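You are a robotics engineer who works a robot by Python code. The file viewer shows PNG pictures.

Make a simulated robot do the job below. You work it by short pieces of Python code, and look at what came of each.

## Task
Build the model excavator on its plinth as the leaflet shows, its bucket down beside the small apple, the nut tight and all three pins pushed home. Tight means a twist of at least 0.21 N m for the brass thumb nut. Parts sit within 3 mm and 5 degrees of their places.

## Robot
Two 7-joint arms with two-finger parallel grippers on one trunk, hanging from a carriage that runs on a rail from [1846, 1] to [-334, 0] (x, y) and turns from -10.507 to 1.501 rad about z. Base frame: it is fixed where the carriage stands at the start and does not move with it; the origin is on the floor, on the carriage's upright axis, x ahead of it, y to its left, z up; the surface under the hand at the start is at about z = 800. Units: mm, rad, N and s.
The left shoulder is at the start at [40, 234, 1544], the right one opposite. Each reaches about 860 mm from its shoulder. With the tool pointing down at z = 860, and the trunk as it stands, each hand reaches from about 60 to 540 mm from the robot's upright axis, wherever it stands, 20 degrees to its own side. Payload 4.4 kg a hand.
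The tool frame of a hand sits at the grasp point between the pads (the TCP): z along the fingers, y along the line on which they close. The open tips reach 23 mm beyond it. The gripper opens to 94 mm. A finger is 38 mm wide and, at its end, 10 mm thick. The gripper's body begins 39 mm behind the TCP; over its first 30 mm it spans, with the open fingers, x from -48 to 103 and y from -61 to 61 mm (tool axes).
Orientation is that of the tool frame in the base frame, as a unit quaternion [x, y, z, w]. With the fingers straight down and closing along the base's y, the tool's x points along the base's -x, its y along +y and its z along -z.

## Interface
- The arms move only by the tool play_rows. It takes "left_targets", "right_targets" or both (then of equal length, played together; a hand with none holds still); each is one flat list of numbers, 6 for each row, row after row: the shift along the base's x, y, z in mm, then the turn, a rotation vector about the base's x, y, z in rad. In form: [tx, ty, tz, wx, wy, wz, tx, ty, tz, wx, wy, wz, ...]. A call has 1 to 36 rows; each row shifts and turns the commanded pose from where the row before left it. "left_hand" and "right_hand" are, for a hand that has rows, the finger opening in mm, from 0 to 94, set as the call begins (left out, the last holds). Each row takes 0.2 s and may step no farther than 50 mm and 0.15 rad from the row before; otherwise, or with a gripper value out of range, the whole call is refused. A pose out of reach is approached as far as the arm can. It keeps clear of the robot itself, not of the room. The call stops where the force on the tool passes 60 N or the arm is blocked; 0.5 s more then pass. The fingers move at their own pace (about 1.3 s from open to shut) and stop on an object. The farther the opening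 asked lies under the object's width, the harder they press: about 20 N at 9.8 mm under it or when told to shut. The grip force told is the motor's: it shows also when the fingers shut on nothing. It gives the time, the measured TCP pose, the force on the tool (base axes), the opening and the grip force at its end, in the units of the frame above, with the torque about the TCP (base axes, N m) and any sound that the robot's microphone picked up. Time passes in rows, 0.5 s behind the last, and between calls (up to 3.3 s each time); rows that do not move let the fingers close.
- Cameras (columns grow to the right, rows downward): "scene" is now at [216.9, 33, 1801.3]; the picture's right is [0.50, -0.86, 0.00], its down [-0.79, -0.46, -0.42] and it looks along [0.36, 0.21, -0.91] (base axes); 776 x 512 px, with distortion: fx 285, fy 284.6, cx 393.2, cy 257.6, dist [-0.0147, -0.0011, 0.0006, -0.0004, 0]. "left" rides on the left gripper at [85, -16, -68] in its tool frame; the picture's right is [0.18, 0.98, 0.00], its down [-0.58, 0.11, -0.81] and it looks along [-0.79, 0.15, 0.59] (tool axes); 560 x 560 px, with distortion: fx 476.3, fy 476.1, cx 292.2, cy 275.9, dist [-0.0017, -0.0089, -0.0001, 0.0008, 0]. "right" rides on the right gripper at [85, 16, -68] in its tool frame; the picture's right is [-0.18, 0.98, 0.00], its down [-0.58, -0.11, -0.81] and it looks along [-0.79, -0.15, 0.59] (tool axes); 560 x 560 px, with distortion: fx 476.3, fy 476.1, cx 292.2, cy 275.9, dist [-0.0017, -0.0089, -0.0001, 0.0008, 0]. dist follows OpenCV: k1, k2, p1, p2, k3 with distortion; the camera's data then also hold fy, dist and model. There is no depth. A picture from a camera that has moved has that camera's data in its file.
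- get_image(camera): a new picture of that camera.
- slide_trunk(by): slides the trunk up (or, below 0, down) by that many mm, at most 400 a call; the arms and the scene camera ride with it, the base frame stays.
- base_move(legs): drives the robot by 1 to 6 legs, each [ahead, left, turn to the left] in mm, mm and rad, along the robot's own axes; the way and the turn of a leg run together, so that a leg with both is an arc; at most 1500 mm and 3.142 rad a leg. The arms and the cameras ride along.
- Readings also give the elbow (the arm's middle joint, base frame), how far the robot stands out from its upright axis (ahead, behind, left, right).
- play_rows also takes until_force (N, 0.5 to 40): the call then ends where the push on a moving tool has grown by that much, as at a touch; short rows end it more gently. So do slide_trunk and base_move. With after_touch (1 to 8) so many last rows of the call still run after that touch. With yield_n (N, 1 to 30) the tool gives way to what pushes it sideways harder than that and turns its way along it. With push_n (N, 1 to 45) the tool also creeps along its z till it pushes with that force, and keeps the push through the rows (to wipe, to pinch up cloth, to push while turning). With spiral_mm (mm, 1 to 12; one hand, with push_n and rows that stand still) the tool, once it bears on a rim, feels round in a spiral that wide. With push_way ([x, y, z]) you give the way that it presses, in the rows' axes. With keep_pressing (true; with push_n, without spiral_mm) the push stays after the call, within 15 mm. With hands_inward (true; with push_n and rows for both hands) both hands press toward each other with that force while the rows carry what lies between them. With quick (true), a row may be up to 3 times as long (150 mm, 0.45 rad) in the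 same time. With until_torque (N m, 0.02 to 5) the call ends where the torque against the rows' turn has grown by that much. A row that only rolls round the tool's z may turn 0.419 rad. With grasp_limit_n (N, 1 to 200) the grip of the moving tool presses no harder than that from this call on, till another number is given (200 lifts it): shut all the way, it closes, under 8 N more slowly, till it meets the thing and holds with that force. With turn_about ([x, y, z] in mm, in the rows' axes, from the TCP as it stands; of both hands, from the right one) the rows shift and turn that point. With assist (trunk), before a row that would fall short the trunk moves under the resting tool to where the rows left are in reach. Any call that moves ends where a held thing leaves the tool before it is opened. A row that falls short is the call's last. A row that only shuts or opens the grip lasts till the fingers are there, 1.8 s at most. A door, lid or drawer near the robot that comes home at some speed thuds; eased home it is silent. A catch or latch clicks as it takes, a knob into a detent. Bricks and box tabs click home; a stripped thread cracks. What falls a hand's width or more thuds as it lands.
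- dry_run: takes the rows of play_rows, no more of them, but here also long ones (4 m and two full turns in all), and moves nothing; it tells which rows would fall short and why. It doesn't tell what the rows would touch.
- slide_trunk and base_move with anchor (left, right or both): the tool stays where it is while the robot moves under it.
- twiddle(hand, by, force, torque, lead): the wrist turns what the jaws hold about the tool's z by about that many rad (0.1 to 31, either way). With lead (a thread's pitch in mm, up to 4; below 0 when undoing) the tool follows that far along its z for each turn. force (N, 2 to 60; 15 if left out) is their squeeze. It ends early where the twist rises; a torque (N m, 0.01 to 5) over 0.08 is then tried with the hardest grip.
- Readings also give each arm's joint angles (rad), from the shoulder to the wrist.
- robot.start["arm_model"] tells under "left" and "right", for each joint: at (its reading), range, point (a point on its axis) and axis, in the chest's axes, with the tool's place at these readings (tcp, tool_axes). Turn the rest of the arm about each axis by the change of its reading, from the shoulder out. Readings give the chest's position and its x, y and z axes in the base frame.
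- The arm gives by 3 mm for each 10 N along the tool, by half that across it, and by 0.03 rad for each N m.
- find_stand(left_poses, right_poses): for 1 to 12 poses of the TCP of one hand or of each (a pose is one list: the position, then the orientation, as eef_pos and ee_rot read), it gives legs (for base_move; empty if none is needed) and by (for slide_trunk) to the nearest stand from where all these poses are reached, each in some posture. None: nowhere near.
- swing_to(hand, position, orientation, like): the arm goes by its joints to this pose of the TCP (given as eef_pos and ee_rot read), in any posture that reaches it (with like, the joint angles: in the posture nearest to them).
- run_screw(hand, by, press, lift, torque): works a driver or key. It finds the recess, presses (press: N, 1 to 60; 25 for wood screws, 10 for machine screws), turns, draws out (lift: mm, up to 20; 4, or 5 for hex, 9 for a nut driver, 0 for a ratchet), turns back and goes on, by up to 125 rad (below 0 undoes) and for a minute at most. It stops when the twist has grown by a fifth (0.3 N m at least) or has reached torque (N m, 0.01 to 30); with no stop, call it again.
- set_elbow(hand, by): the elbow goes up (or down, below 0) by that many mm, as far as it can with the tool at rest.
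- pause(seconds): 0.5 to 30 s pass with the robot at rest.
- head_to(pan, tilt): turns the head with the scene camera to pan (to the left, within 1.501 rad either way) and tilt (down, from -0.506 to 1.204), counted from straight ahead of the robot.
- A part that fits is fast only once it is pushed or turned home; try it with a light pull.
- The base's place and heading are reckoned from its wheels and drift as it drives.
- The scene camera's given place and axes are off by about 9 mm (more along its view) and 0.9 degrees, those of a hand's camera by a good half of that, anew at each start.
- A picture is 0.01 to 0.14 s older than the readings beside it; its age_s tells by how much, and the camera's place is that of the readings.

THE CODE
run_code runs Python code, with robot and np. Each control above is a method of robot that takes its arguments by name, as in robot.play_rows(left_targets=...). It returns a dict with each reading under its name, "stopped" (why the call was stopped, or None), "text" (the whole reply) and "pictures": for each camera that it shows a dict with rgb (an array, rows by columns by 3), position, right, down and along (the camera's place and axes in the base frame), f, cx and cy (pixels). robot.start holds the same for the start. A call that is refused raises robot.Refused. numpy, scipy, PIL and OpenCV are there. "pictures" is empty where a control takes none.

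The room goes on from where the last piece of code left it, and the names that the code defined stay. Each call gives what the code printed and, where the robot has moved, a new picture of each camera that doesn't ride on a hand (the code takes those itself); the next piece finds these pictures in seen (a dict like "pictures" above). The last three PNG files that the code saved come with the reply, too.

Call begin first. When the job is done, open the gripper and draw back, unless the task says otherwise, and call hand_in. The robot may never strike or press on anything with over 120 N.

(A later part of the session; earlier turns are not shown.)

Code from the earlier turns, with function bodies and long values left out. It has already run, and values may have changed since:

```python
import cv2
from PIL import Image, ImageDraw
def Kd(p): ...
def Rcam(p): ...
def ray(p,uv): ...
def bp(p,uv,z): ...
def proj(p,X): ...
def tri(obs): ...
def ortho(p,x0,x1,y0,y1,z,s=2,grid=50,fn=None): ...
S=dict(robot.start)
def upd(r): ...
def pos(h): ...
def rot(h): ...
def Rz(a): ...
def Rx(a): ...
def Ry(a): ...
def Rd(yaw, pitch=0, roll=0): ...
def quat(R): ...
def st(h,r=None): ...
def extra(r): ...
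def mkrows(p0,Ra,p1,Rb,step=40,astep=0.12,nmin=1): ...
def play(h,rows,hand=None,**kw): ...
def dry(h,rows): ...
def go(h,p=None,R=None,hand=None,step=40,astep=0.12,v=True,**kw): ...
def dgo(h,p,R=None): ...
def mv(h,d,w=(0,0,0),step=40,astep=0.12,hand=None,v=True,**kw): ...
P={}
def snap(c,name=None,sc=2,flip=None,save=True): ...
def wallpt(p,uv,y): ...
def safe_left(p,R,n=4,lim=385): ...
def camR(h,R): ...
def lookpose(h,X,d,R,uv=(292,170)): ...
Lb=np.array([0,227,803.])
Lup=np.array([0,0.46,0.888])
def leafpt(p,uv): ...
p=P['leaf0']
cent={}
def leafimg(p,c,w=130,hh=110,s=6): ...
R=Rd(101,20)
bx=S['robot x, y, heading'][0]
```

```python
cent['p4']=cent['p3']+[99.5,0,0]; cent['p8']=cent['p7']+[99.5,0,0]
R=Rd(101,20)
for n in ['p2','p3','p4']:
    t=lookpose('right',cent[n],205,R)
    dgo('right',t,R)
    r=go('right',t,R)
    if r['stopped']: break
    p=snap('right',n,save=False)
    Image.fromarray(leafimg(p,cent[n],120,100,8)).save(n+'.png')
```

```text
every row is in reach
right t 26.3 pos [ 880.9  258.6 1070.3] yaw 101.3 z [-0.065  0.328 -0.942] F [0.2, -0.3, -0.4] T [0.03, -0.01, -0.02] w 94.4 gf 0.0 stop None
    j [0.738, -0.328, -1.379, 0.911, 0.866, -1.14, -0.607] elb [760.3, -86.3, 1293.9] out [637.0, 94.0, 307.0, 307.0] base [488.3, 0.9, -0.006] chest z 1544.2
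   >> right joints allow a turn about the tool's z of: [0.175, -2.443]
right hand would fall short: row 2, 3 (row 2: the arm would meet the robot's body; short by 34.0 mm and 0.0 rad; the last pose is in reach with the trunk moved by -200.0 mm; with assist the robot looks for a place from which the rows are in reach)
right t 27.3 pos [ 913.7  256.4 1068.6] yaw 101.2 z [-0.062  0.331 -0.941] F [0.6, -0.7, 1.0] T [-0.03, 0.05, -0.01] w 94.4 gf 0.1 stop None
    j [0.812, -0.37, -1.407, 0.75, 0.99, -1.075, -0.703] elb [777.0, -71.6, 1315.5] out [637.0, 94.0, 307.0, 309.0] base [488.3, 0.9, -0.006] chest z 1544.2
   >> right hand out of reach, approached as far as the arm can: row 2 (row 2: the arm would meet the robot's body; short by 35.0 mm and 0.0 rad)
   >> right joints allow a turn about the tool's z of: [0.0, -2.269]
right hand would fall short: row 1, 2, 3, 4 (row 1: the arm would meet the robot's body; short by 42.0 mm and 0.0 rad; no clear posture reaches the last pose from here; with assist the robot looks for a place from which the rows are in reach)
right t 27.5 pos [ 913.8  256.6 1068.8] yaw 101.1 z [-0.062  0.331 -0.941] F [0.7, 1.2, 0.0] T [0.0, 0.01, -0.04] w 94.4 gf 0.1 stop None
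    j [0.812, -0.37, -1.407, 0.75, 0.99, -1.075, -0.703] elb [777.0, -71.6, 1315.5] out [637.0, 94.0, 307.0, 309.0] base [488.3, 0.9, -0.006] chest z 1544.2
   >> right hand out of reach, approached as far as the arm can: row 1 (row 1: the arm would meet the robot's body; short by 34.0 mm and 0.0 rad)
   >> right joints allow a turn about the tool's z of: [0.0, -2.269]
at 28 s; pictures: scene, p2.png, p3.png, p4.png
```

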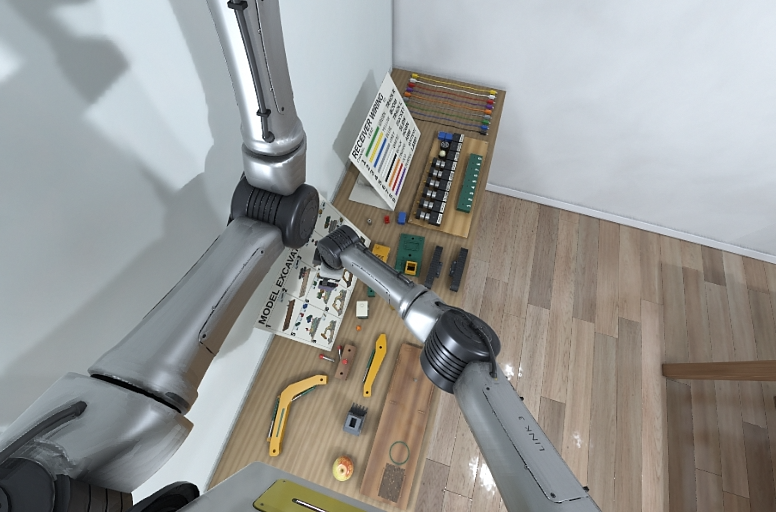

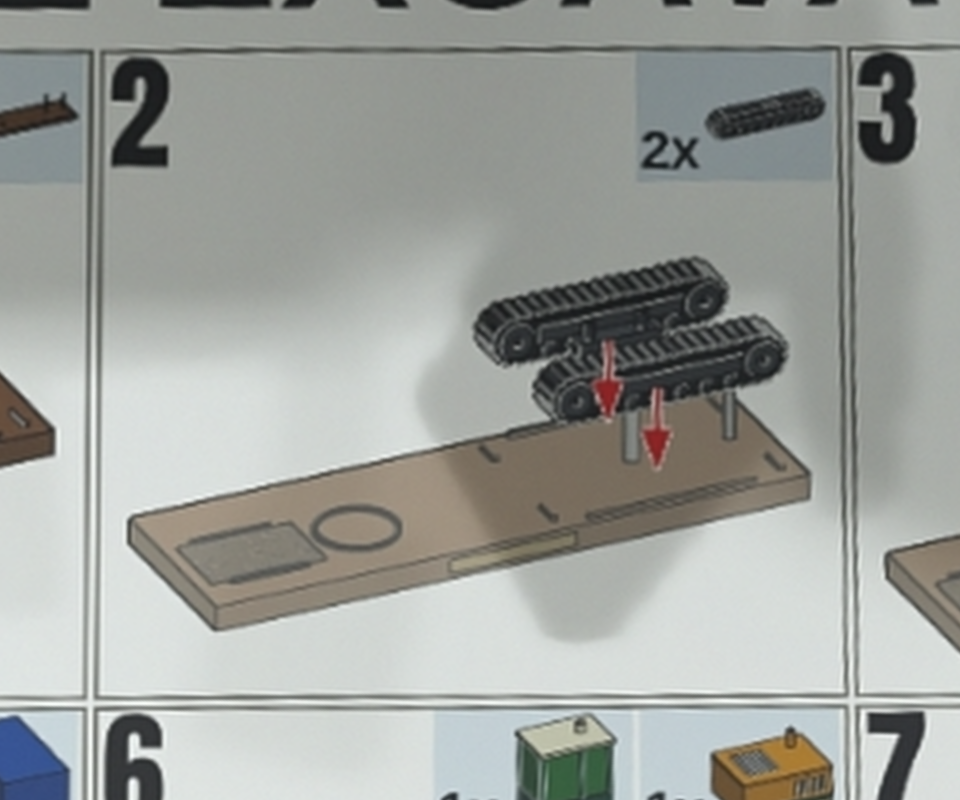

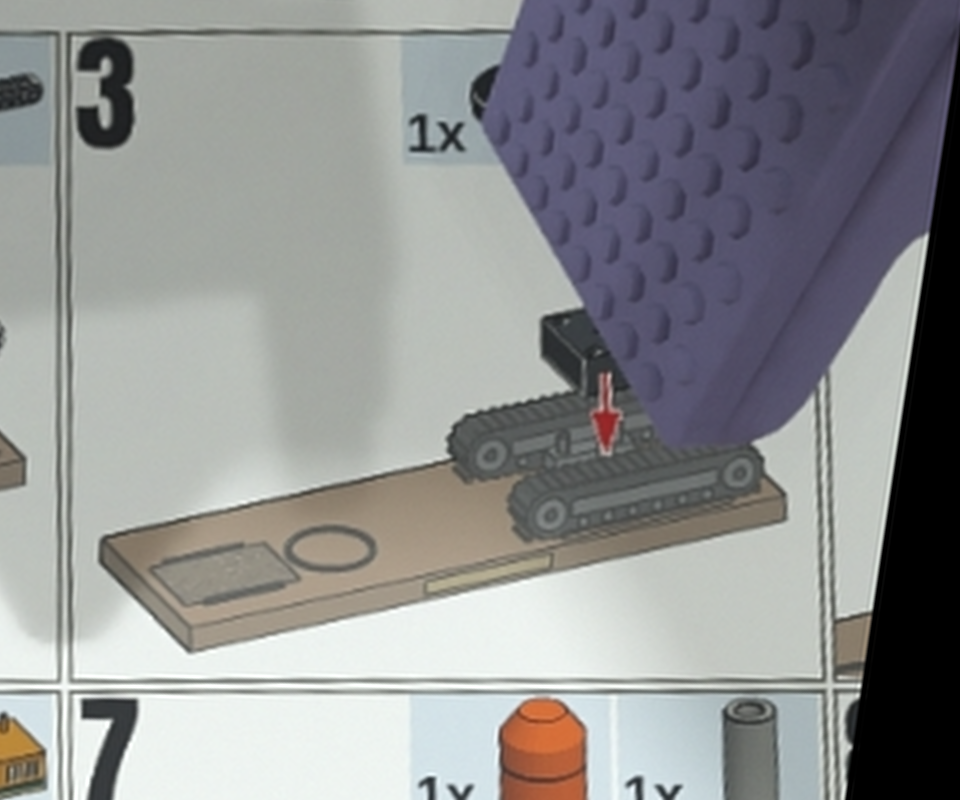

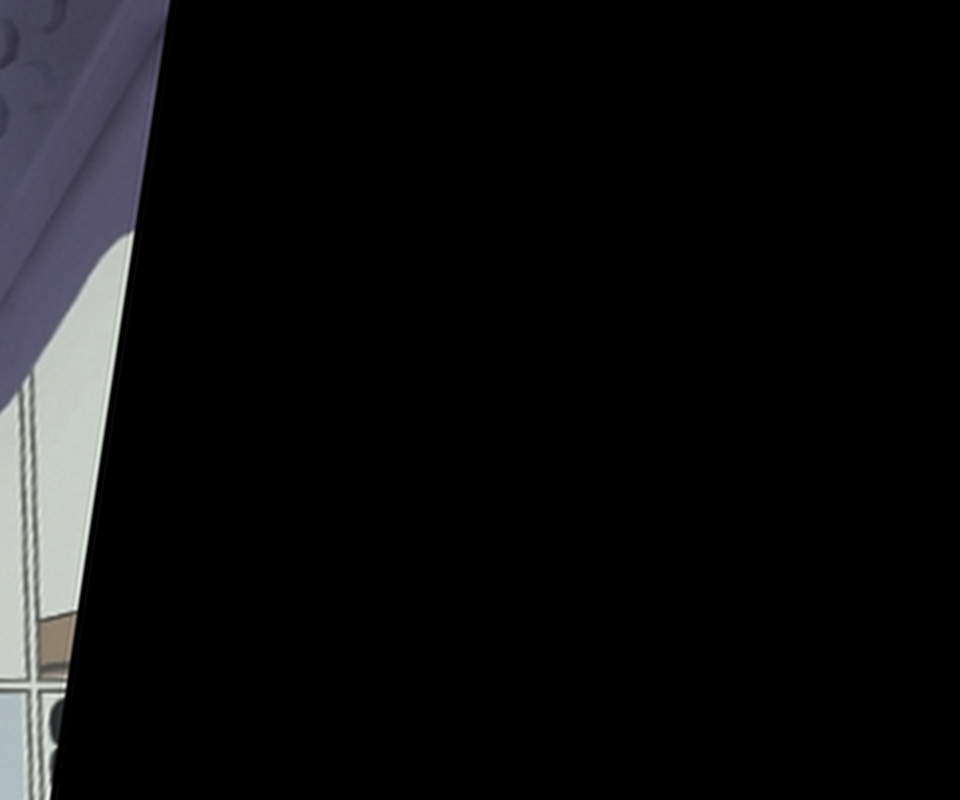

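```python
R=Rd(101,20)
go('right',lookpose('right',cent['p2'],215,R)-[20,0,0],R,v=False)
for n in ['p3','p4']:
    t=lookpose('right',cent[n],205,R)
    r=upd(robot.base_move(legs=[[float(t[0]-pos('right')[0]),0,0]]))
    r=go('right',t,R)
    if r['stopped']: break
    p=snap('right',n,save=False)
    Image.fromarray(leafimg(p,cent[n],120,100,8)).save(n+'.png')
n='p8';R=Rd(101,15);t=lookpose('right',cent[n],205,R); dgo('right',t,R);r=go('right',t,R)
p=snap('right',n,save=False)
Image.fromarray(leafimg(p,cent[n],120,100,8)).save(n+'.png')
```

```text
right t 30.5 pos [ 982.8  257.3 1066.7] yaw 101.1 z [-0.072  0.337 -0.939] F [0.6, -0.2, -0.2] T [0.02, 0.0, 0.02] w 94.4 gf 0.1 stop None
    j [0.759, -0.298, -1.475, 0.974, 0.922, -1.105, -0.529] elb [887.6, -99.8, 1289.8] out [637.0, 94.0, 306.0, 306.0] base [608.0, -2.2, -0.015] chest z 1543.9
   >> right joints allow a turn about the tool's z of: [0.698, -2.618]
right t 32.2 pos [1081.5  255.7 1066.7] yaw 101.1 z [-0.065  0.339 -0.938] F [0.0, 0.0, 0.1] T [0.04, 0.01, 0.0] w 94.4 gf 0.1 stop None
    j [0.757, -0.291, -1.477, 0.986, 0.915, -1.103, -0.522] elb [987.9, -100.2, 1295.5] out [637.0, 94.0, 306.0, 306.0] base [704.1, -0.0, -0.008] chest z 1544.0
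   >> right joints allow a turn about the tool's z of: [0.698, -2.618]
every row is in reach
right t 33.0 pos [1079.4  221.8  999. ] yaw 101.2 z [-0.056  0.254 -0.966] F [-0.5, 0.9, 0.1] T [0.0, 0.0, 0.0] w 94.4 gf 0.0 stop None
    j [0.696, -0.298, -1.52, 0.829, 0.878, -1.04, -0.593] elb [966.9, -96.1, 1276.7] out [637.0, 94.0, 306.0, 306.0] base [704.4, -0.0, -0.006] chest z 1544.1
   >> right joints allow a turn about the tool's z of: [0.349, -2.443]
at 33 s; pictures: scene, p3.png, p4.png, p8.png
```

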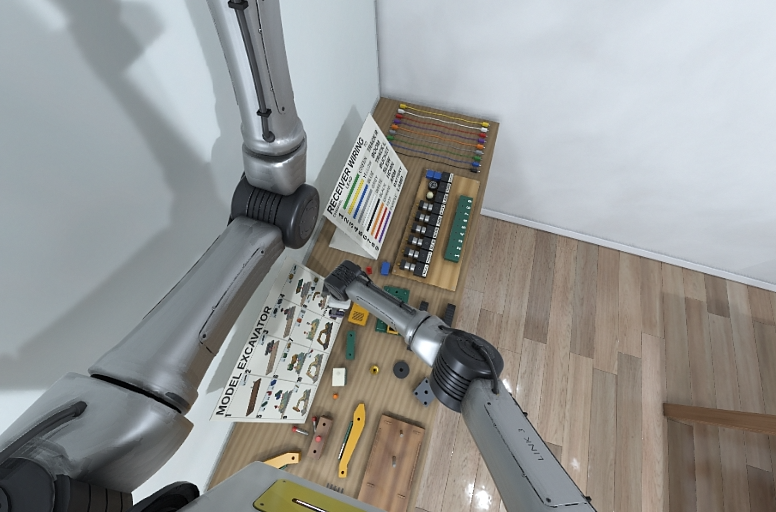

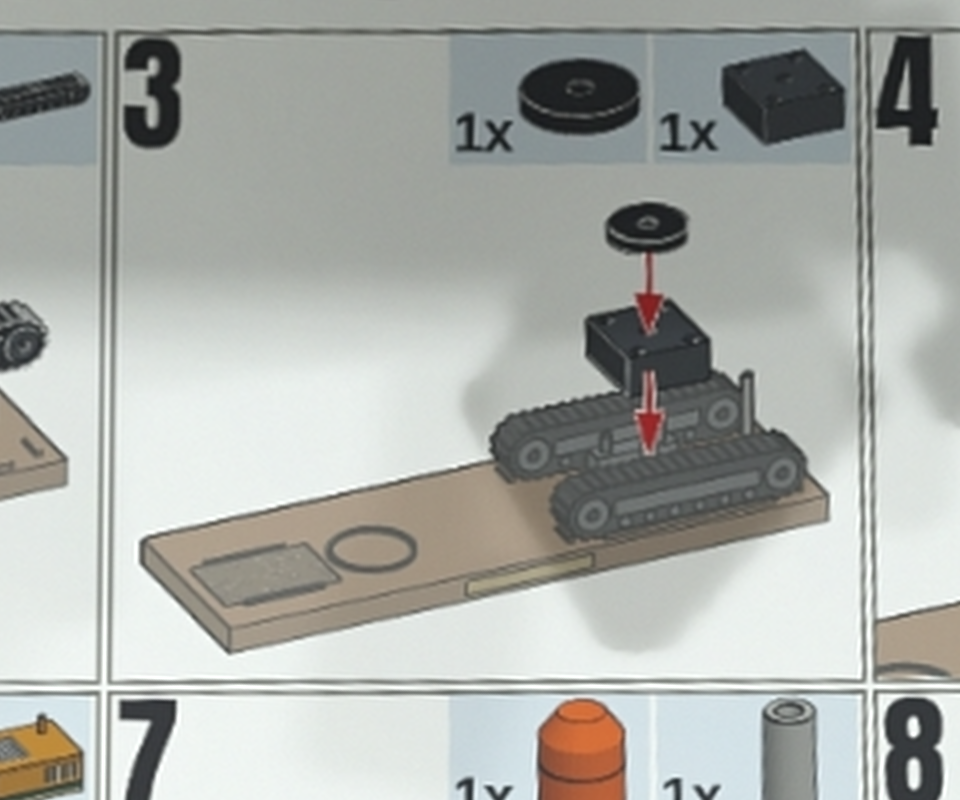

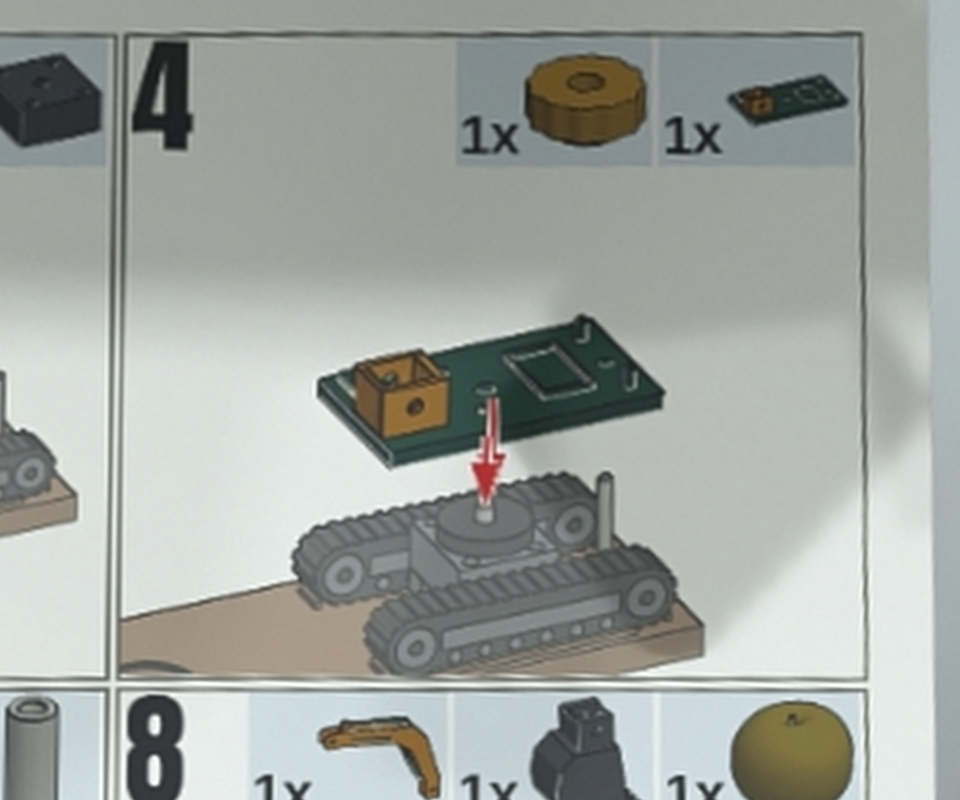

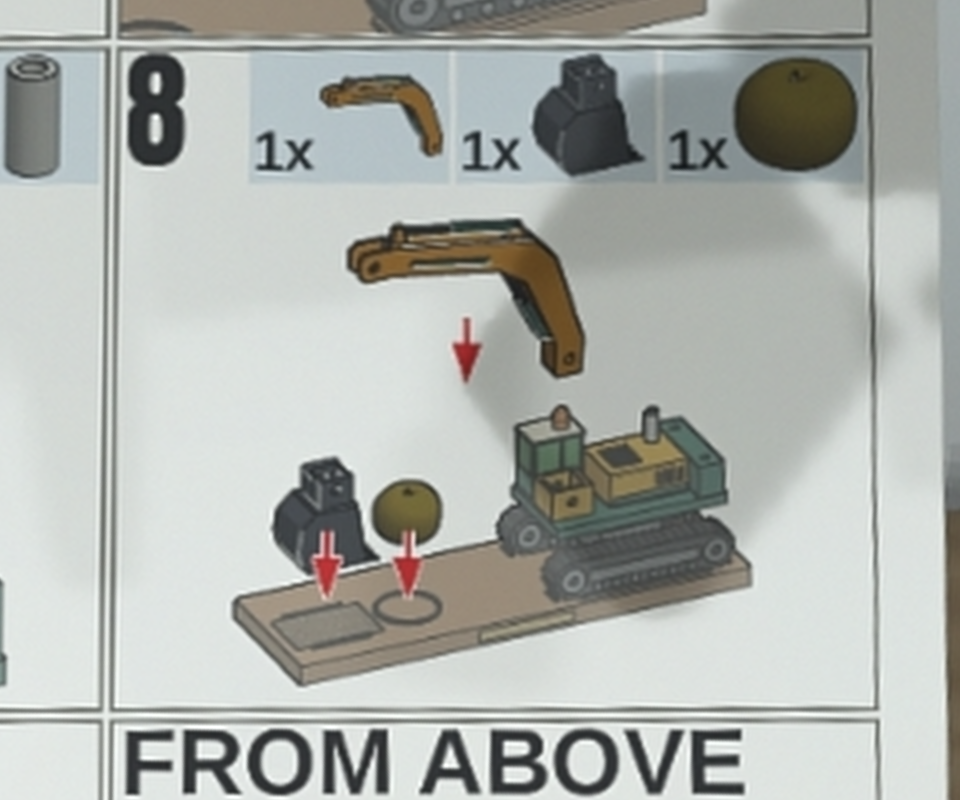

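```python
R=Rd(101,15)
for n in ['p7','p6','p5']:
    t=lookpose('right',cent[n],195,R)
    if n!='p7': r=upd(robot.base_move(legs=[[float(t[0]-pos('right')[0]),0,0]]))
    r=go('right',t,R,v=False)
    if r['stopped']: break
    p=snap('right',n,save=False)
    Image.fromarray(leafimg(p,cent[n],120,100,8)).save(n+'.png')
st('right')
```

```text
right t 37.9 pos [782.4 230.3 993.1] yaw 100.8 z [-0.044  0.255 -0.966] F [0.0, -0.1, 0.8] T [-0.01, 0.05, -0.01] w 94.4 gf 0.1 stop None
    j [0.59, -0.229, -1.644, 1.115, 0.695, -1.093, -0.295] elb [746.9, -121.0, 1247.2] out [637.0, 94.0, 306.0, 303.0] base [511.2, 1.6, -0.005] chest z 1544.0
at 38 s; pictures: scene, p7.png, p6.png, p5.png
```

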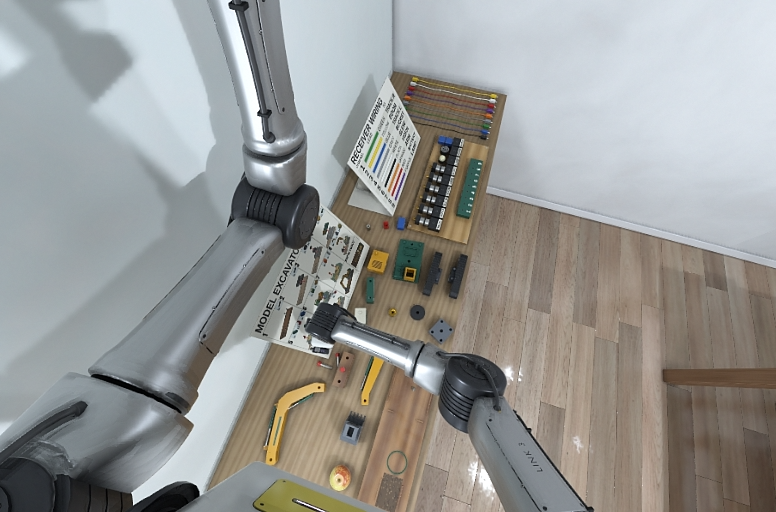

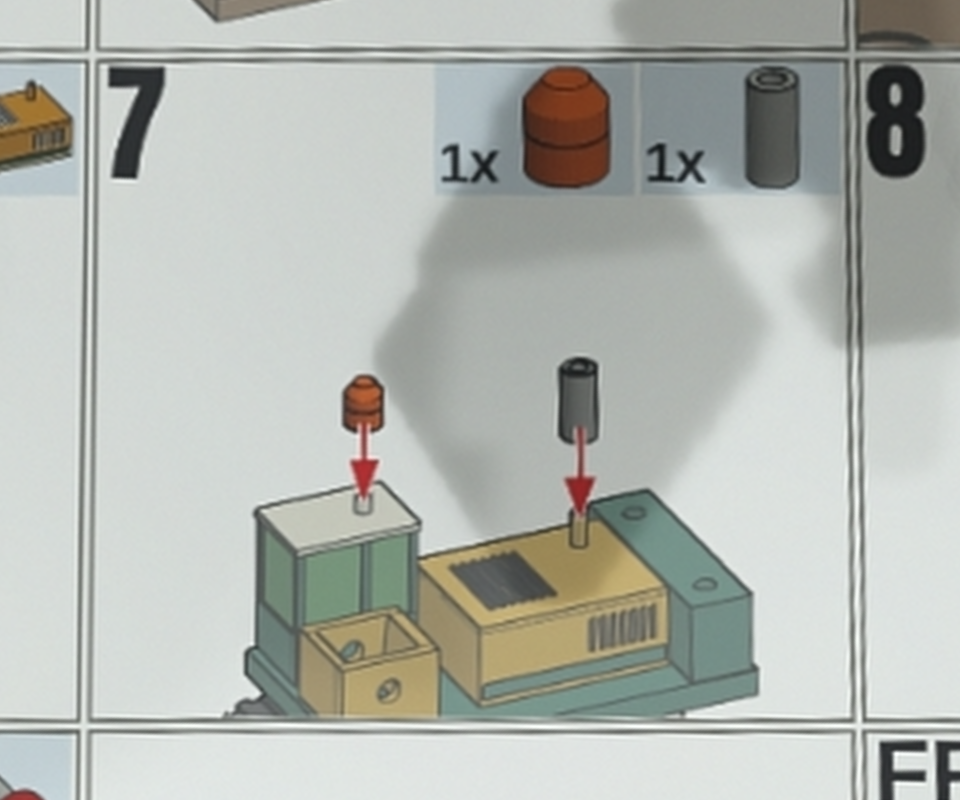

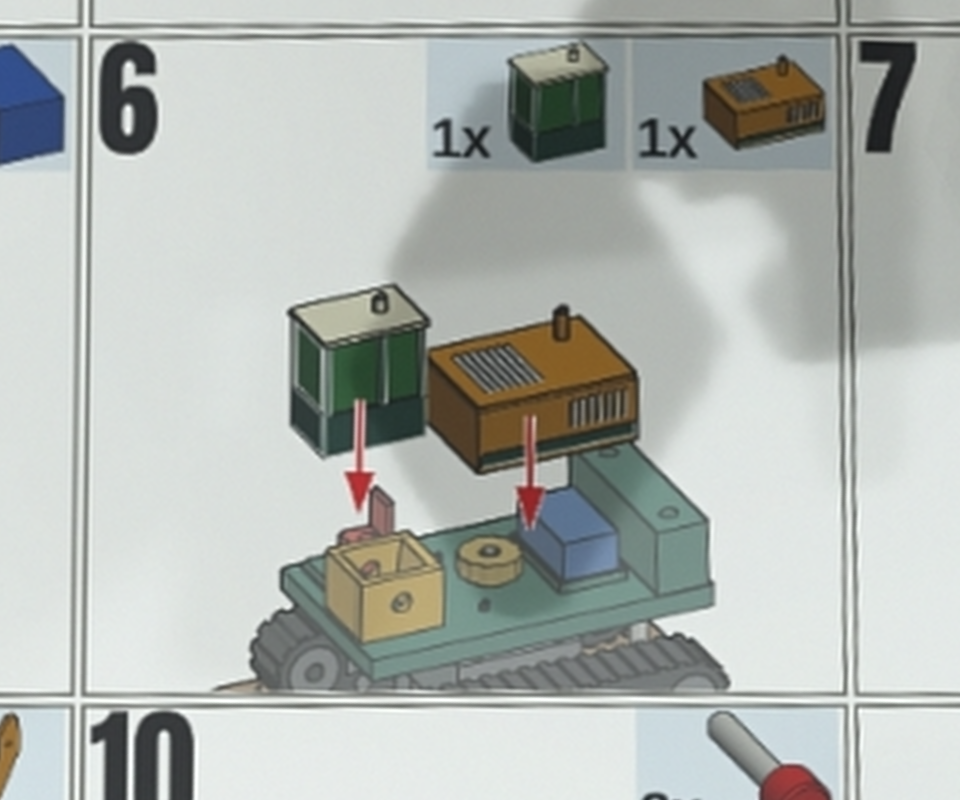

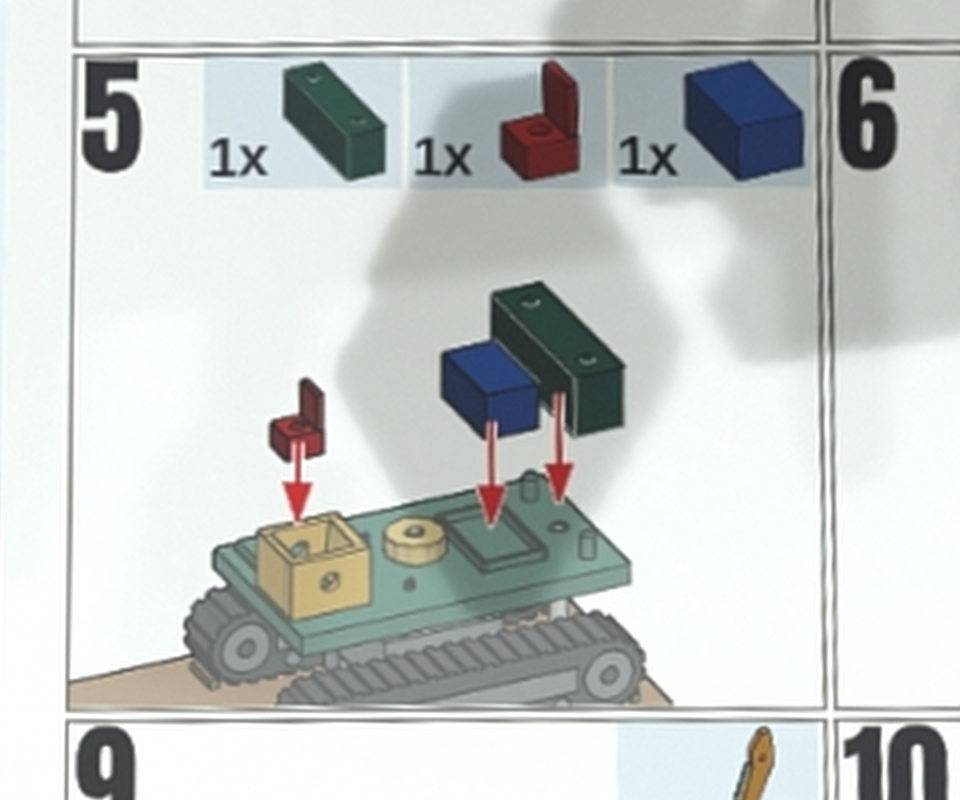

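```python
R=Rd(101,5)
print(lookpose('right',cent['p9'],210,R))
for n in ['p9','p10','p11']:
    t=lookpose('right',cent[n],210,R)
    if n=='p11': r=upd(robot.base_move(legs=[[float(t[0]-pos('right')[0])+100,0,0]]))
    dgo('right',t,R)
    r=go('right',t,R,v=False)
    if r['stopped']: break
    p=snap('right',n,save=False)
    Image.fromarray(leafimg(p,cent[n],120,100,8)).save(n+'.png')
st('right')
```

```text
[779.096 193.113 937.451]
every row is in reach
right hand would fall short: row 2, 3 (row 2: the arm would meet the robot's body; short by 34.0 mm and 0.0 rad; the last pose is in reach with the trunk moved by -100.0 mm; with assist the robot looks for a place from which the rows are in reach)
every row is in reach
right t 43.9 pos [977.  192.5 937.7] yaw 101.2 z [-0.019  0.09  -0.996] F [1.3, 0.2, 0.2] T [0.0, 0.03, 0.01] w 94.4 gf 0.1 stop None
    j [0.578, -0.248, -1.929, 1.093, 0.689, -1.098, -0.065] elb [1001.7, -114.5, 1240.5] out [637.0, 94.0, 306.0, 304.0] base [778.8, -0.1, -0.005] chest z 1547.0
at 44 s; pictures: scene, p9.png, p10.png, p11.png
```

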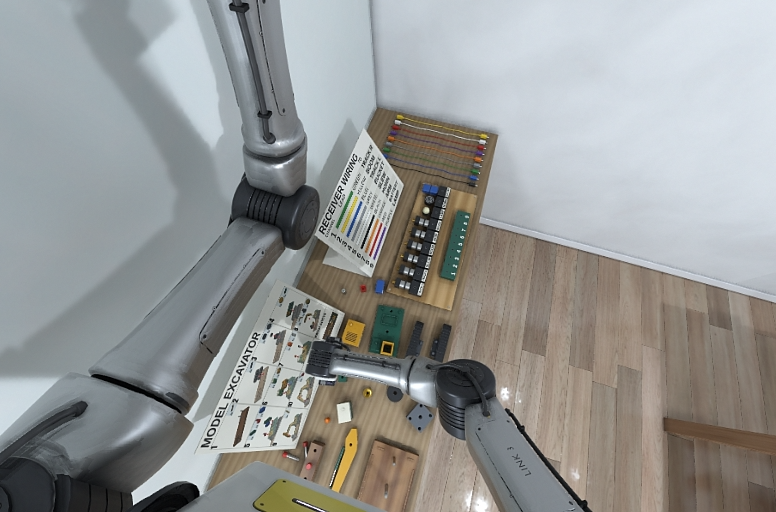

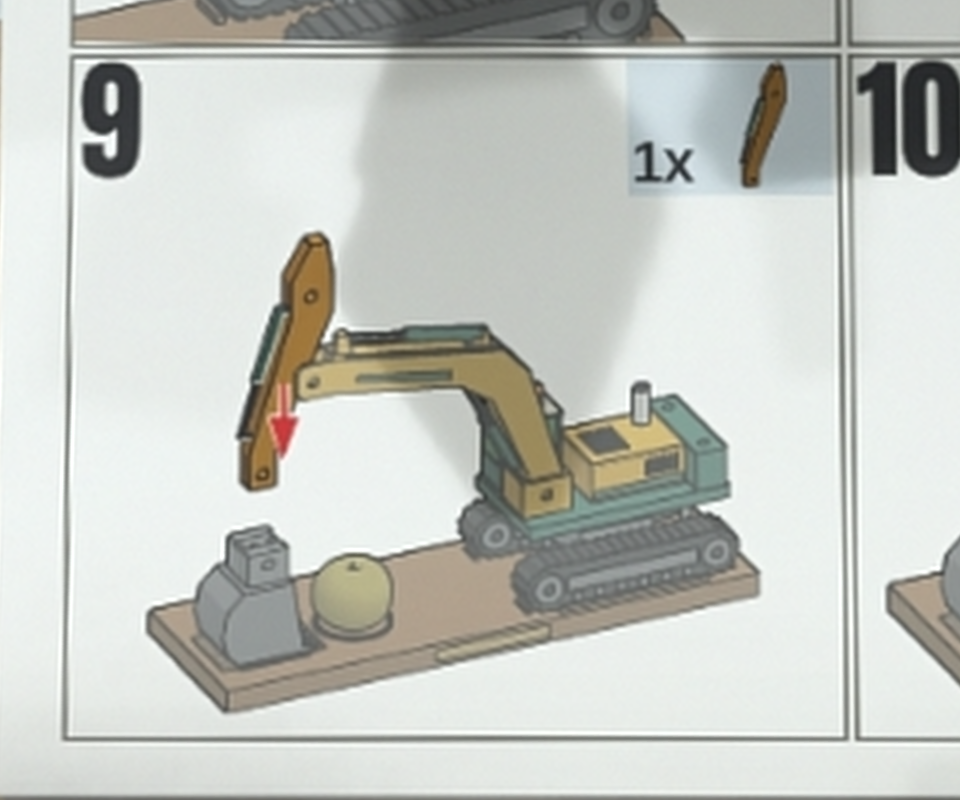

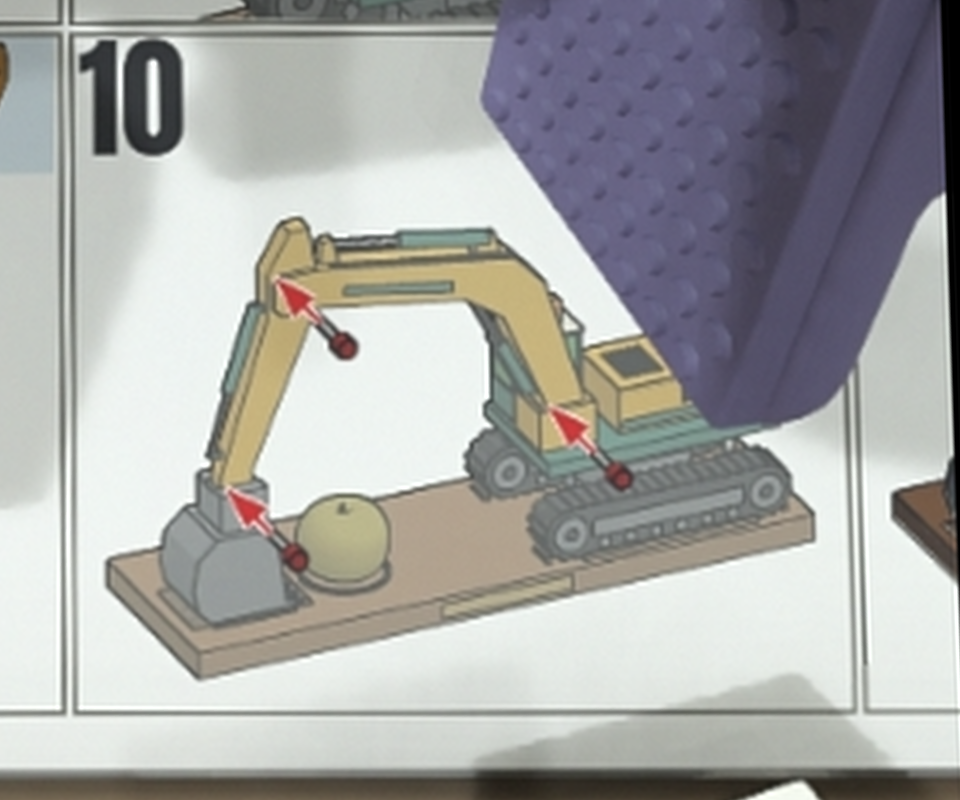

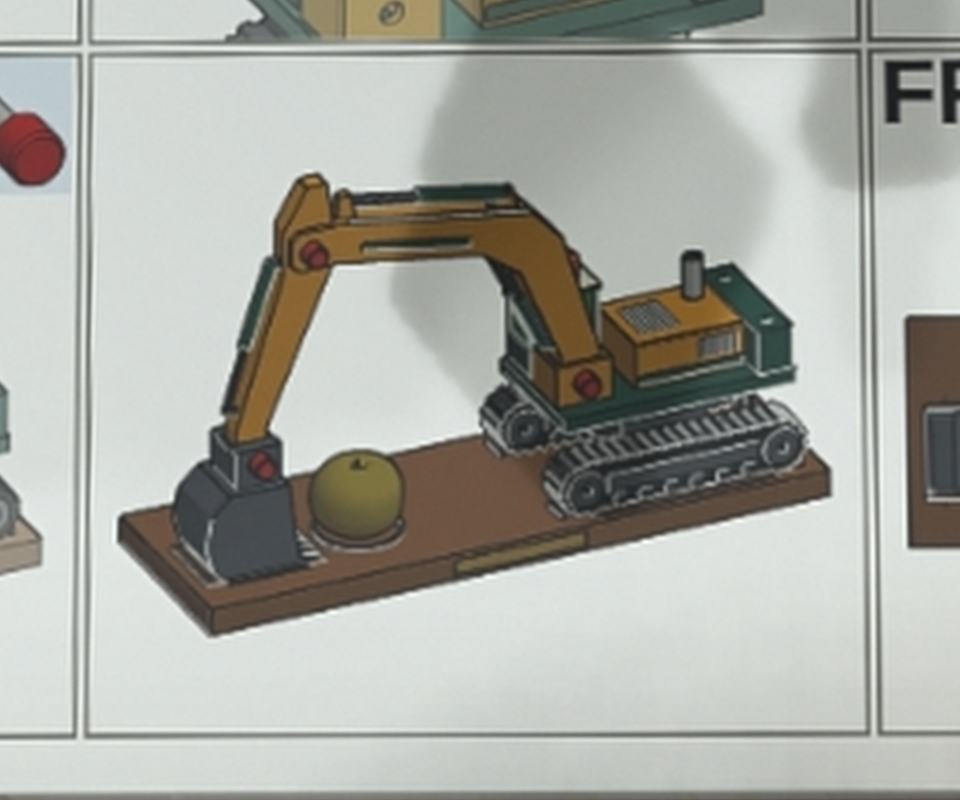

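```python
R=Rd(101,5)
for n in ['p12','p10']:
    t=lookpose('right',cent[n],205,R)
    dgo('right',t,R)
    r=go('right',t,R,v=False)
    if r['stopped']: break
    p=snap('right',n,save=False)
    Image.fromarray(leafimg(p,cent[n],120,100,8)).save(n+'.png')
go('right',(1050,0,1050),Rd(90,0))
r=upd(robot.head_to(pan=0.0,tilt=1.2))
```

```text
right hand would fall short: row 2, 3 (row 2: the arm would meet the robot's body; short by 11.0 mm and 0.0 rad; the last pose is in reach with the trunk moved by -50.0 mm; with assist the robot looks for a place from which the rows are in reach)
right hand would fall short: row 1, 2, 3, 4 (row 1: the arm would meet the robot's body; short by 7.0 mm and 0.0 rad; the last pose is in reach with the trunk moved by -100.0 mm; with assist the robot looks for a place from which the rows are in reach)
right t 47.8 pos [1047.5   -1.7 1053.5] yaw 90.4 z [ 0.004  0.004 -1.   ] F [-0.8, -0.7, -0.6] T [-0.01, 0.0, -0.01] w 94.4 gf 0.1 stop None
    j [0.953, 0.264, -1.963, 1.878, 0.799, -1.302, 0.264] elb [1108.0, -306.6, 1321.8] out [637.0, 94.0, 306.0, 371.0] base [778.8, -0.1, -0.005] chest z 1544.8
   >> right joints allow a turn about the tool's z of: [4.014, -3.665]
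at 49 s; pictures: scene, p12.png, p10.png
```

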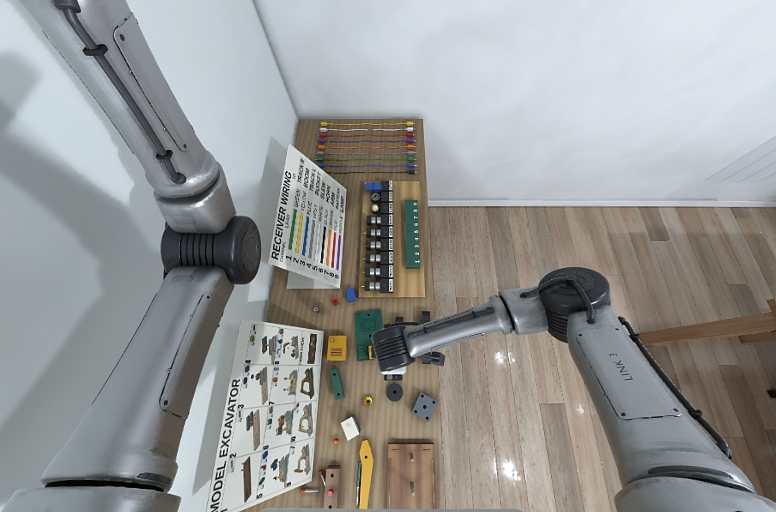

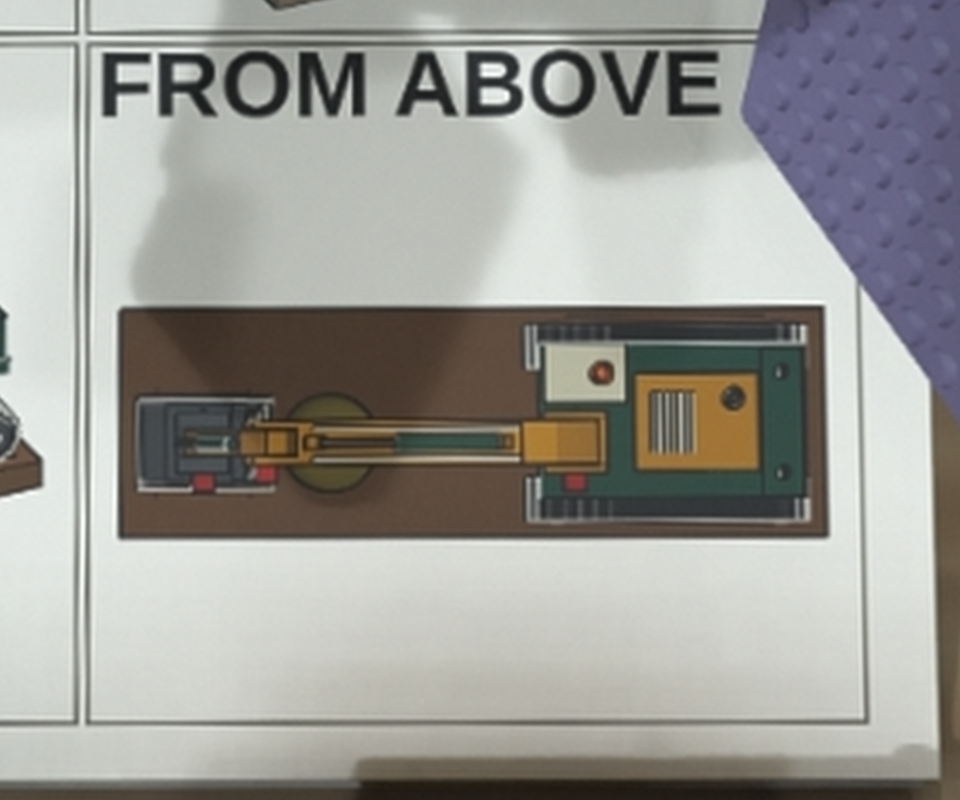

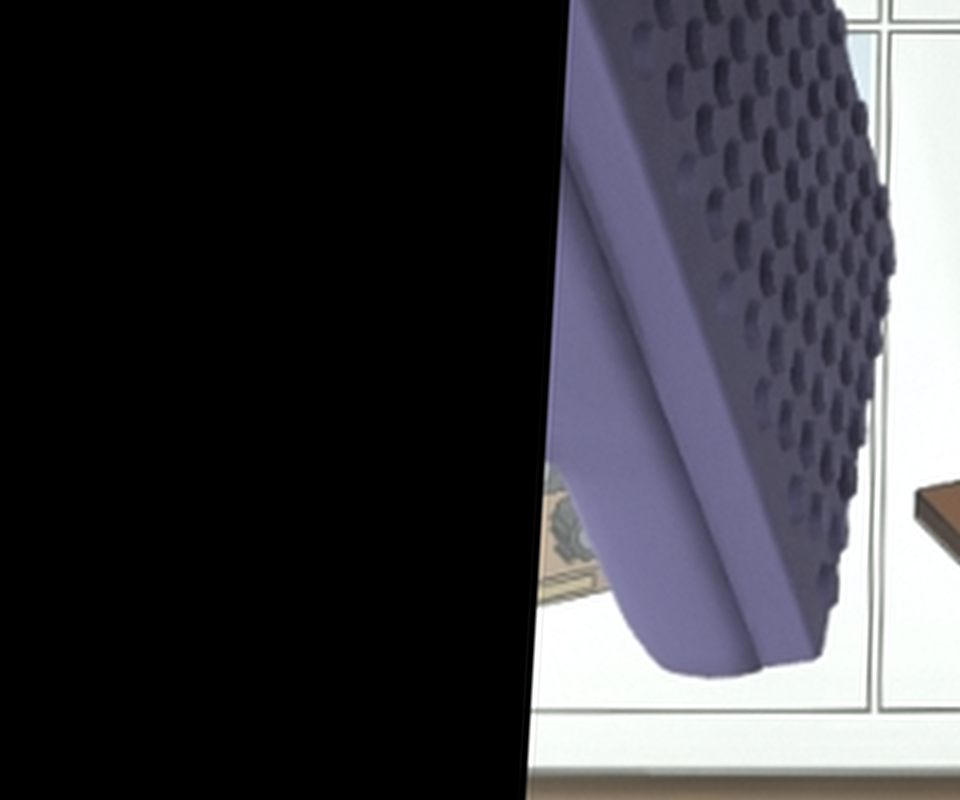

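```python
r=upd(robot.base_move(legs=[[-180,0,0]]))
r=upd(robot.slide_trunk(by=-100)); st('right',r)
R=Rd(0,-35)
t=lookpose('right',(1080,30,810),330,R); print(t); dgo('right',t,R)
```

```text
right t 52.6 pos [865.5  -2.  953.6] yaw 90.2 z [ 0.001  0.004 -1.   ] F [0.1, 0.2, 0.5] T [-0.03, 0.0, 0.0] w 94.4 gf 0.0 stop None
    j [0.953, 0.262, -1.963, 1.874, 0.801, -1.3, 0.262] elb [925.6, -306.7, 1221.6] out [637.0, 94.0, 306.0, 371.0] base [593.1, 0.5, -0.013] chest z 1447.0
[1077.864   54.384 1031.421]
every row is in reach
at 53 s; pictures: scene
```

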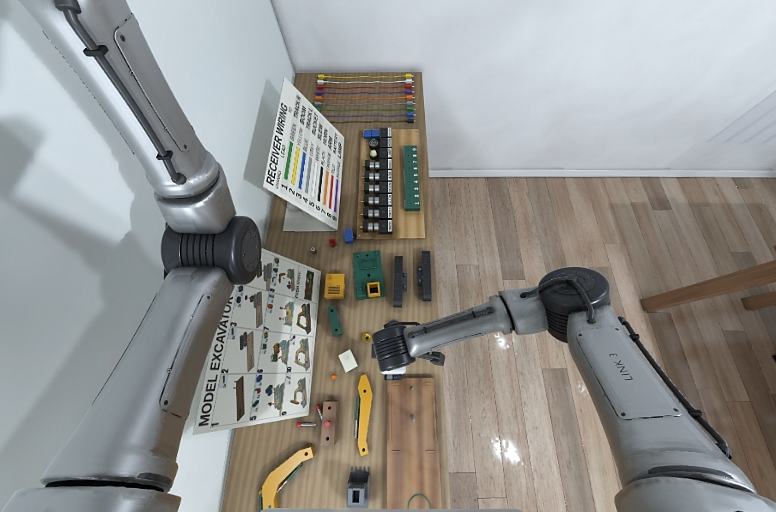

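```python
mv('right',(0,0,60),v=False)
def view(name,X,d,R,uv=(292,170),sc=2,save=True,check=True,step=40):
    t=lookpose('right',X,d,R,uv)
    if check:
        txt=dry('right',mkrows(pos('right'),rot('right'),t,R,45,0.14)[:36])
        if 'every row' not in txt: print(name,t,txt); return None
    r=go('right',t,R,v=False,step=step)
    robot.pause(seconds=0.5); 
    upd(robot.pause(seconds=0.5))
    print(name,pos('right'))
    return snap('right',name,sc=sc,flip=True,save=save)
view('s1',(1100,-50,810),300,Rd(10,-30))
view('s2',(1130,140,810),300,Rd(10,-30))
view('s3',(900,-40,810),300,Rd(10,-30))
```

```text
s1 [1080.5  -30.8 1001.9]
s2 [1110.768  157.641 1001.139] right hand would fall short: row 3, 4, 5 (row 3: joint 2 at its end (1 is at the shoulder); short by 5.0 mm and 0.0 rad; the last pose is in reach with the trunk moved by -250.0 mm; with assist the robot looks for a place from which the rows are in reach)
s3 [ 880.2  -26.  1000.1]
at 60 s; pictures: scene, s1.png, s3.png
```

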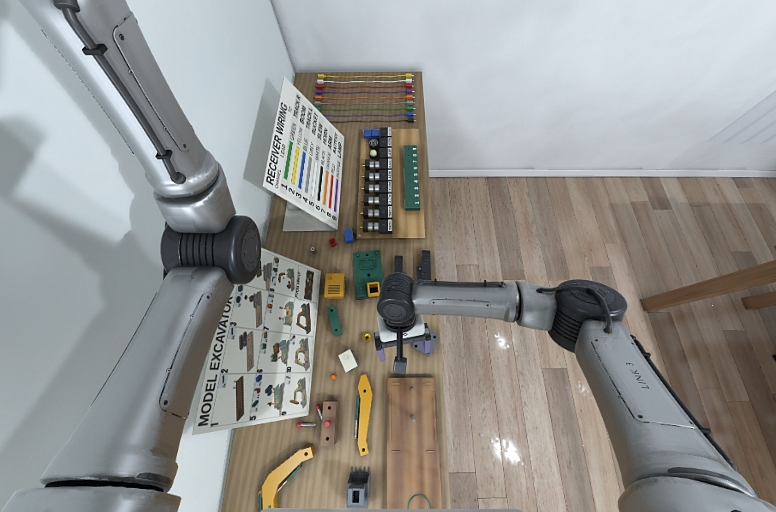

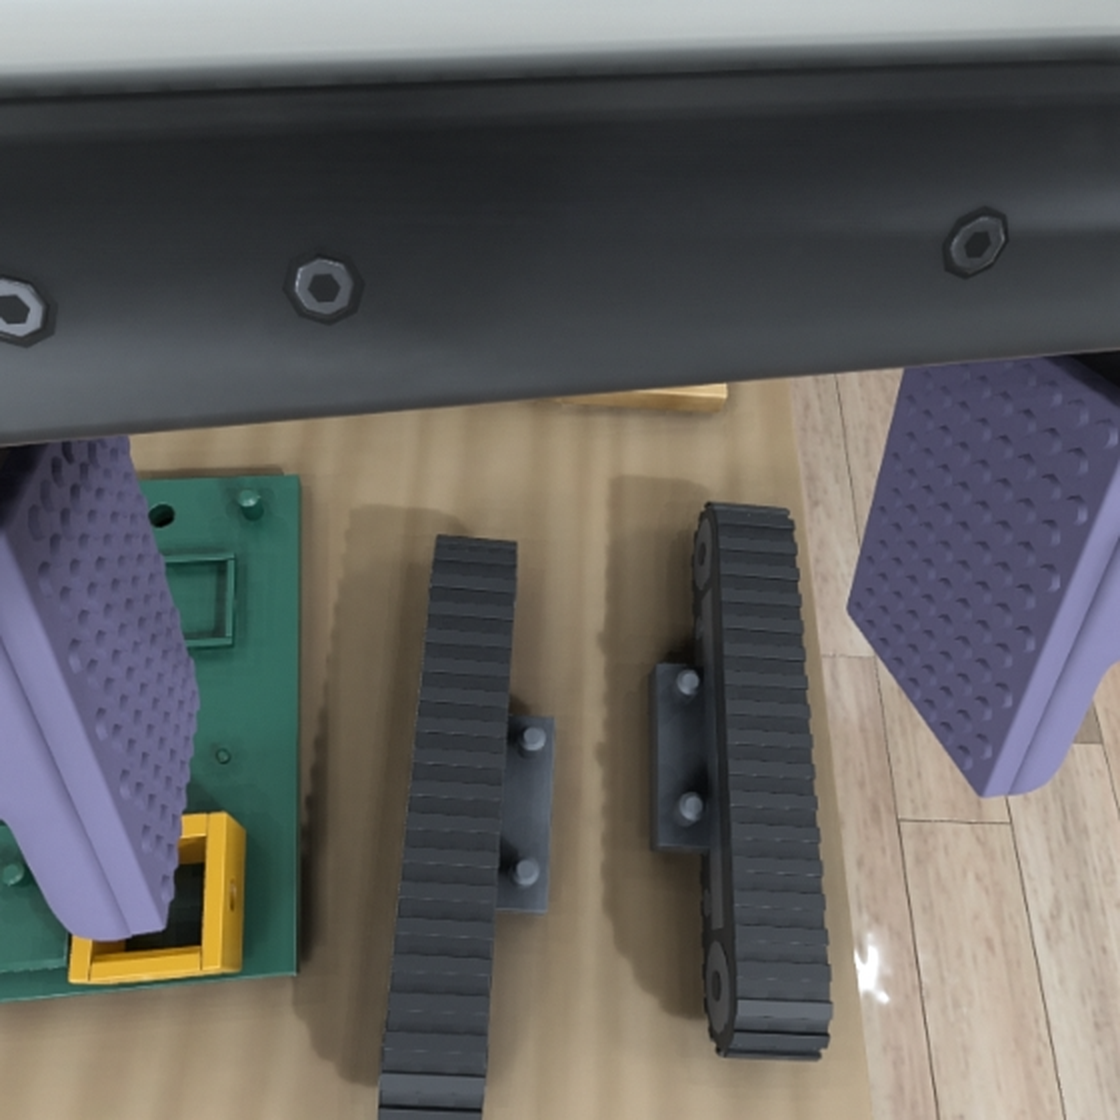

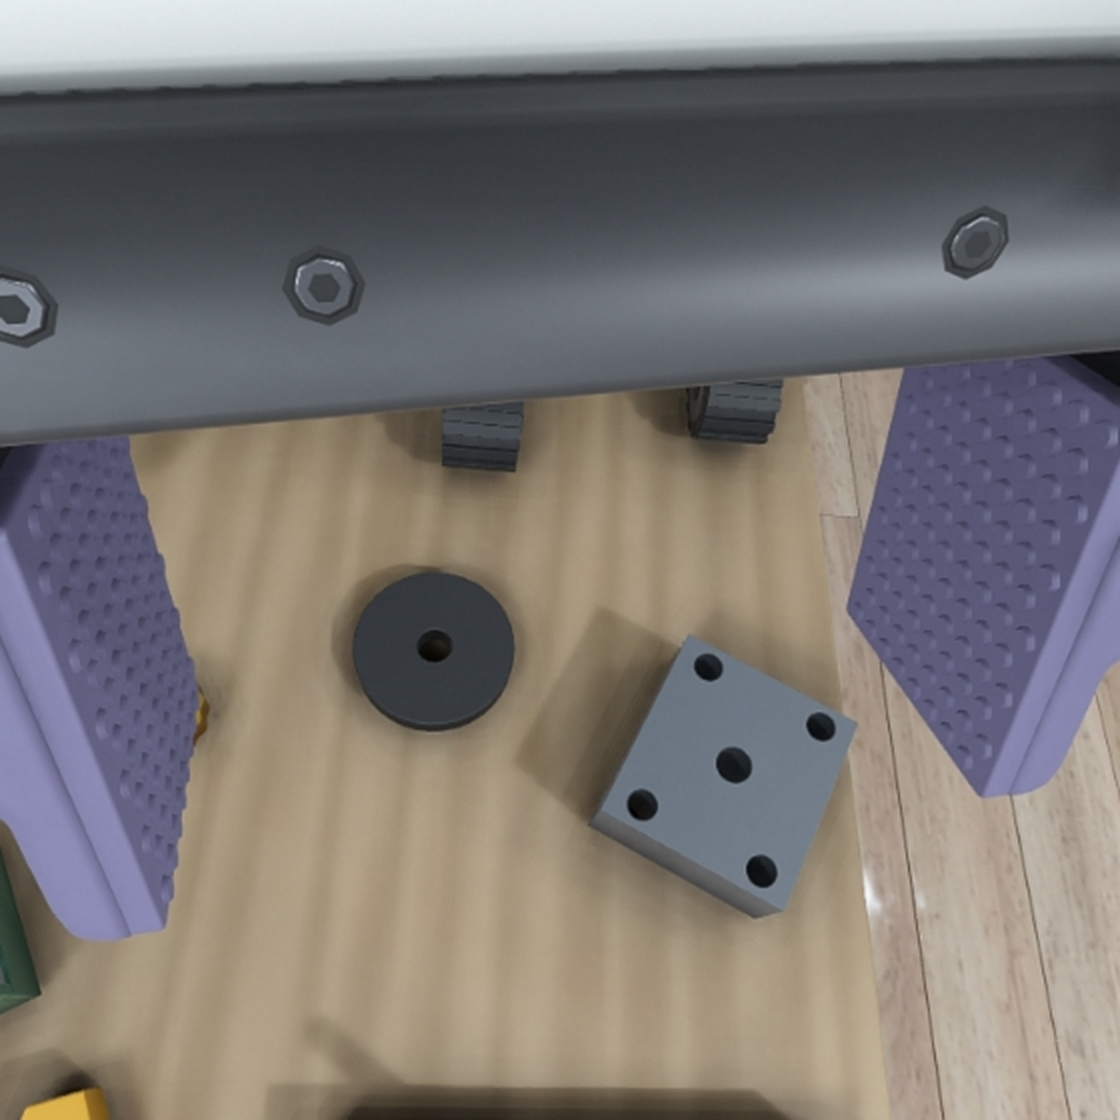

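```python
view('s4',(720,-60,830),300,Rd(10,-30))
view('s5',(720,-60,850),300,Rd(100,-10))
```

```text
s4 [ 701.4  -40.4 1019.7]
s5 [ 714.4 -141.6 1024.6]
at 67 s; pictures: scene, s4.png, s5.png
```

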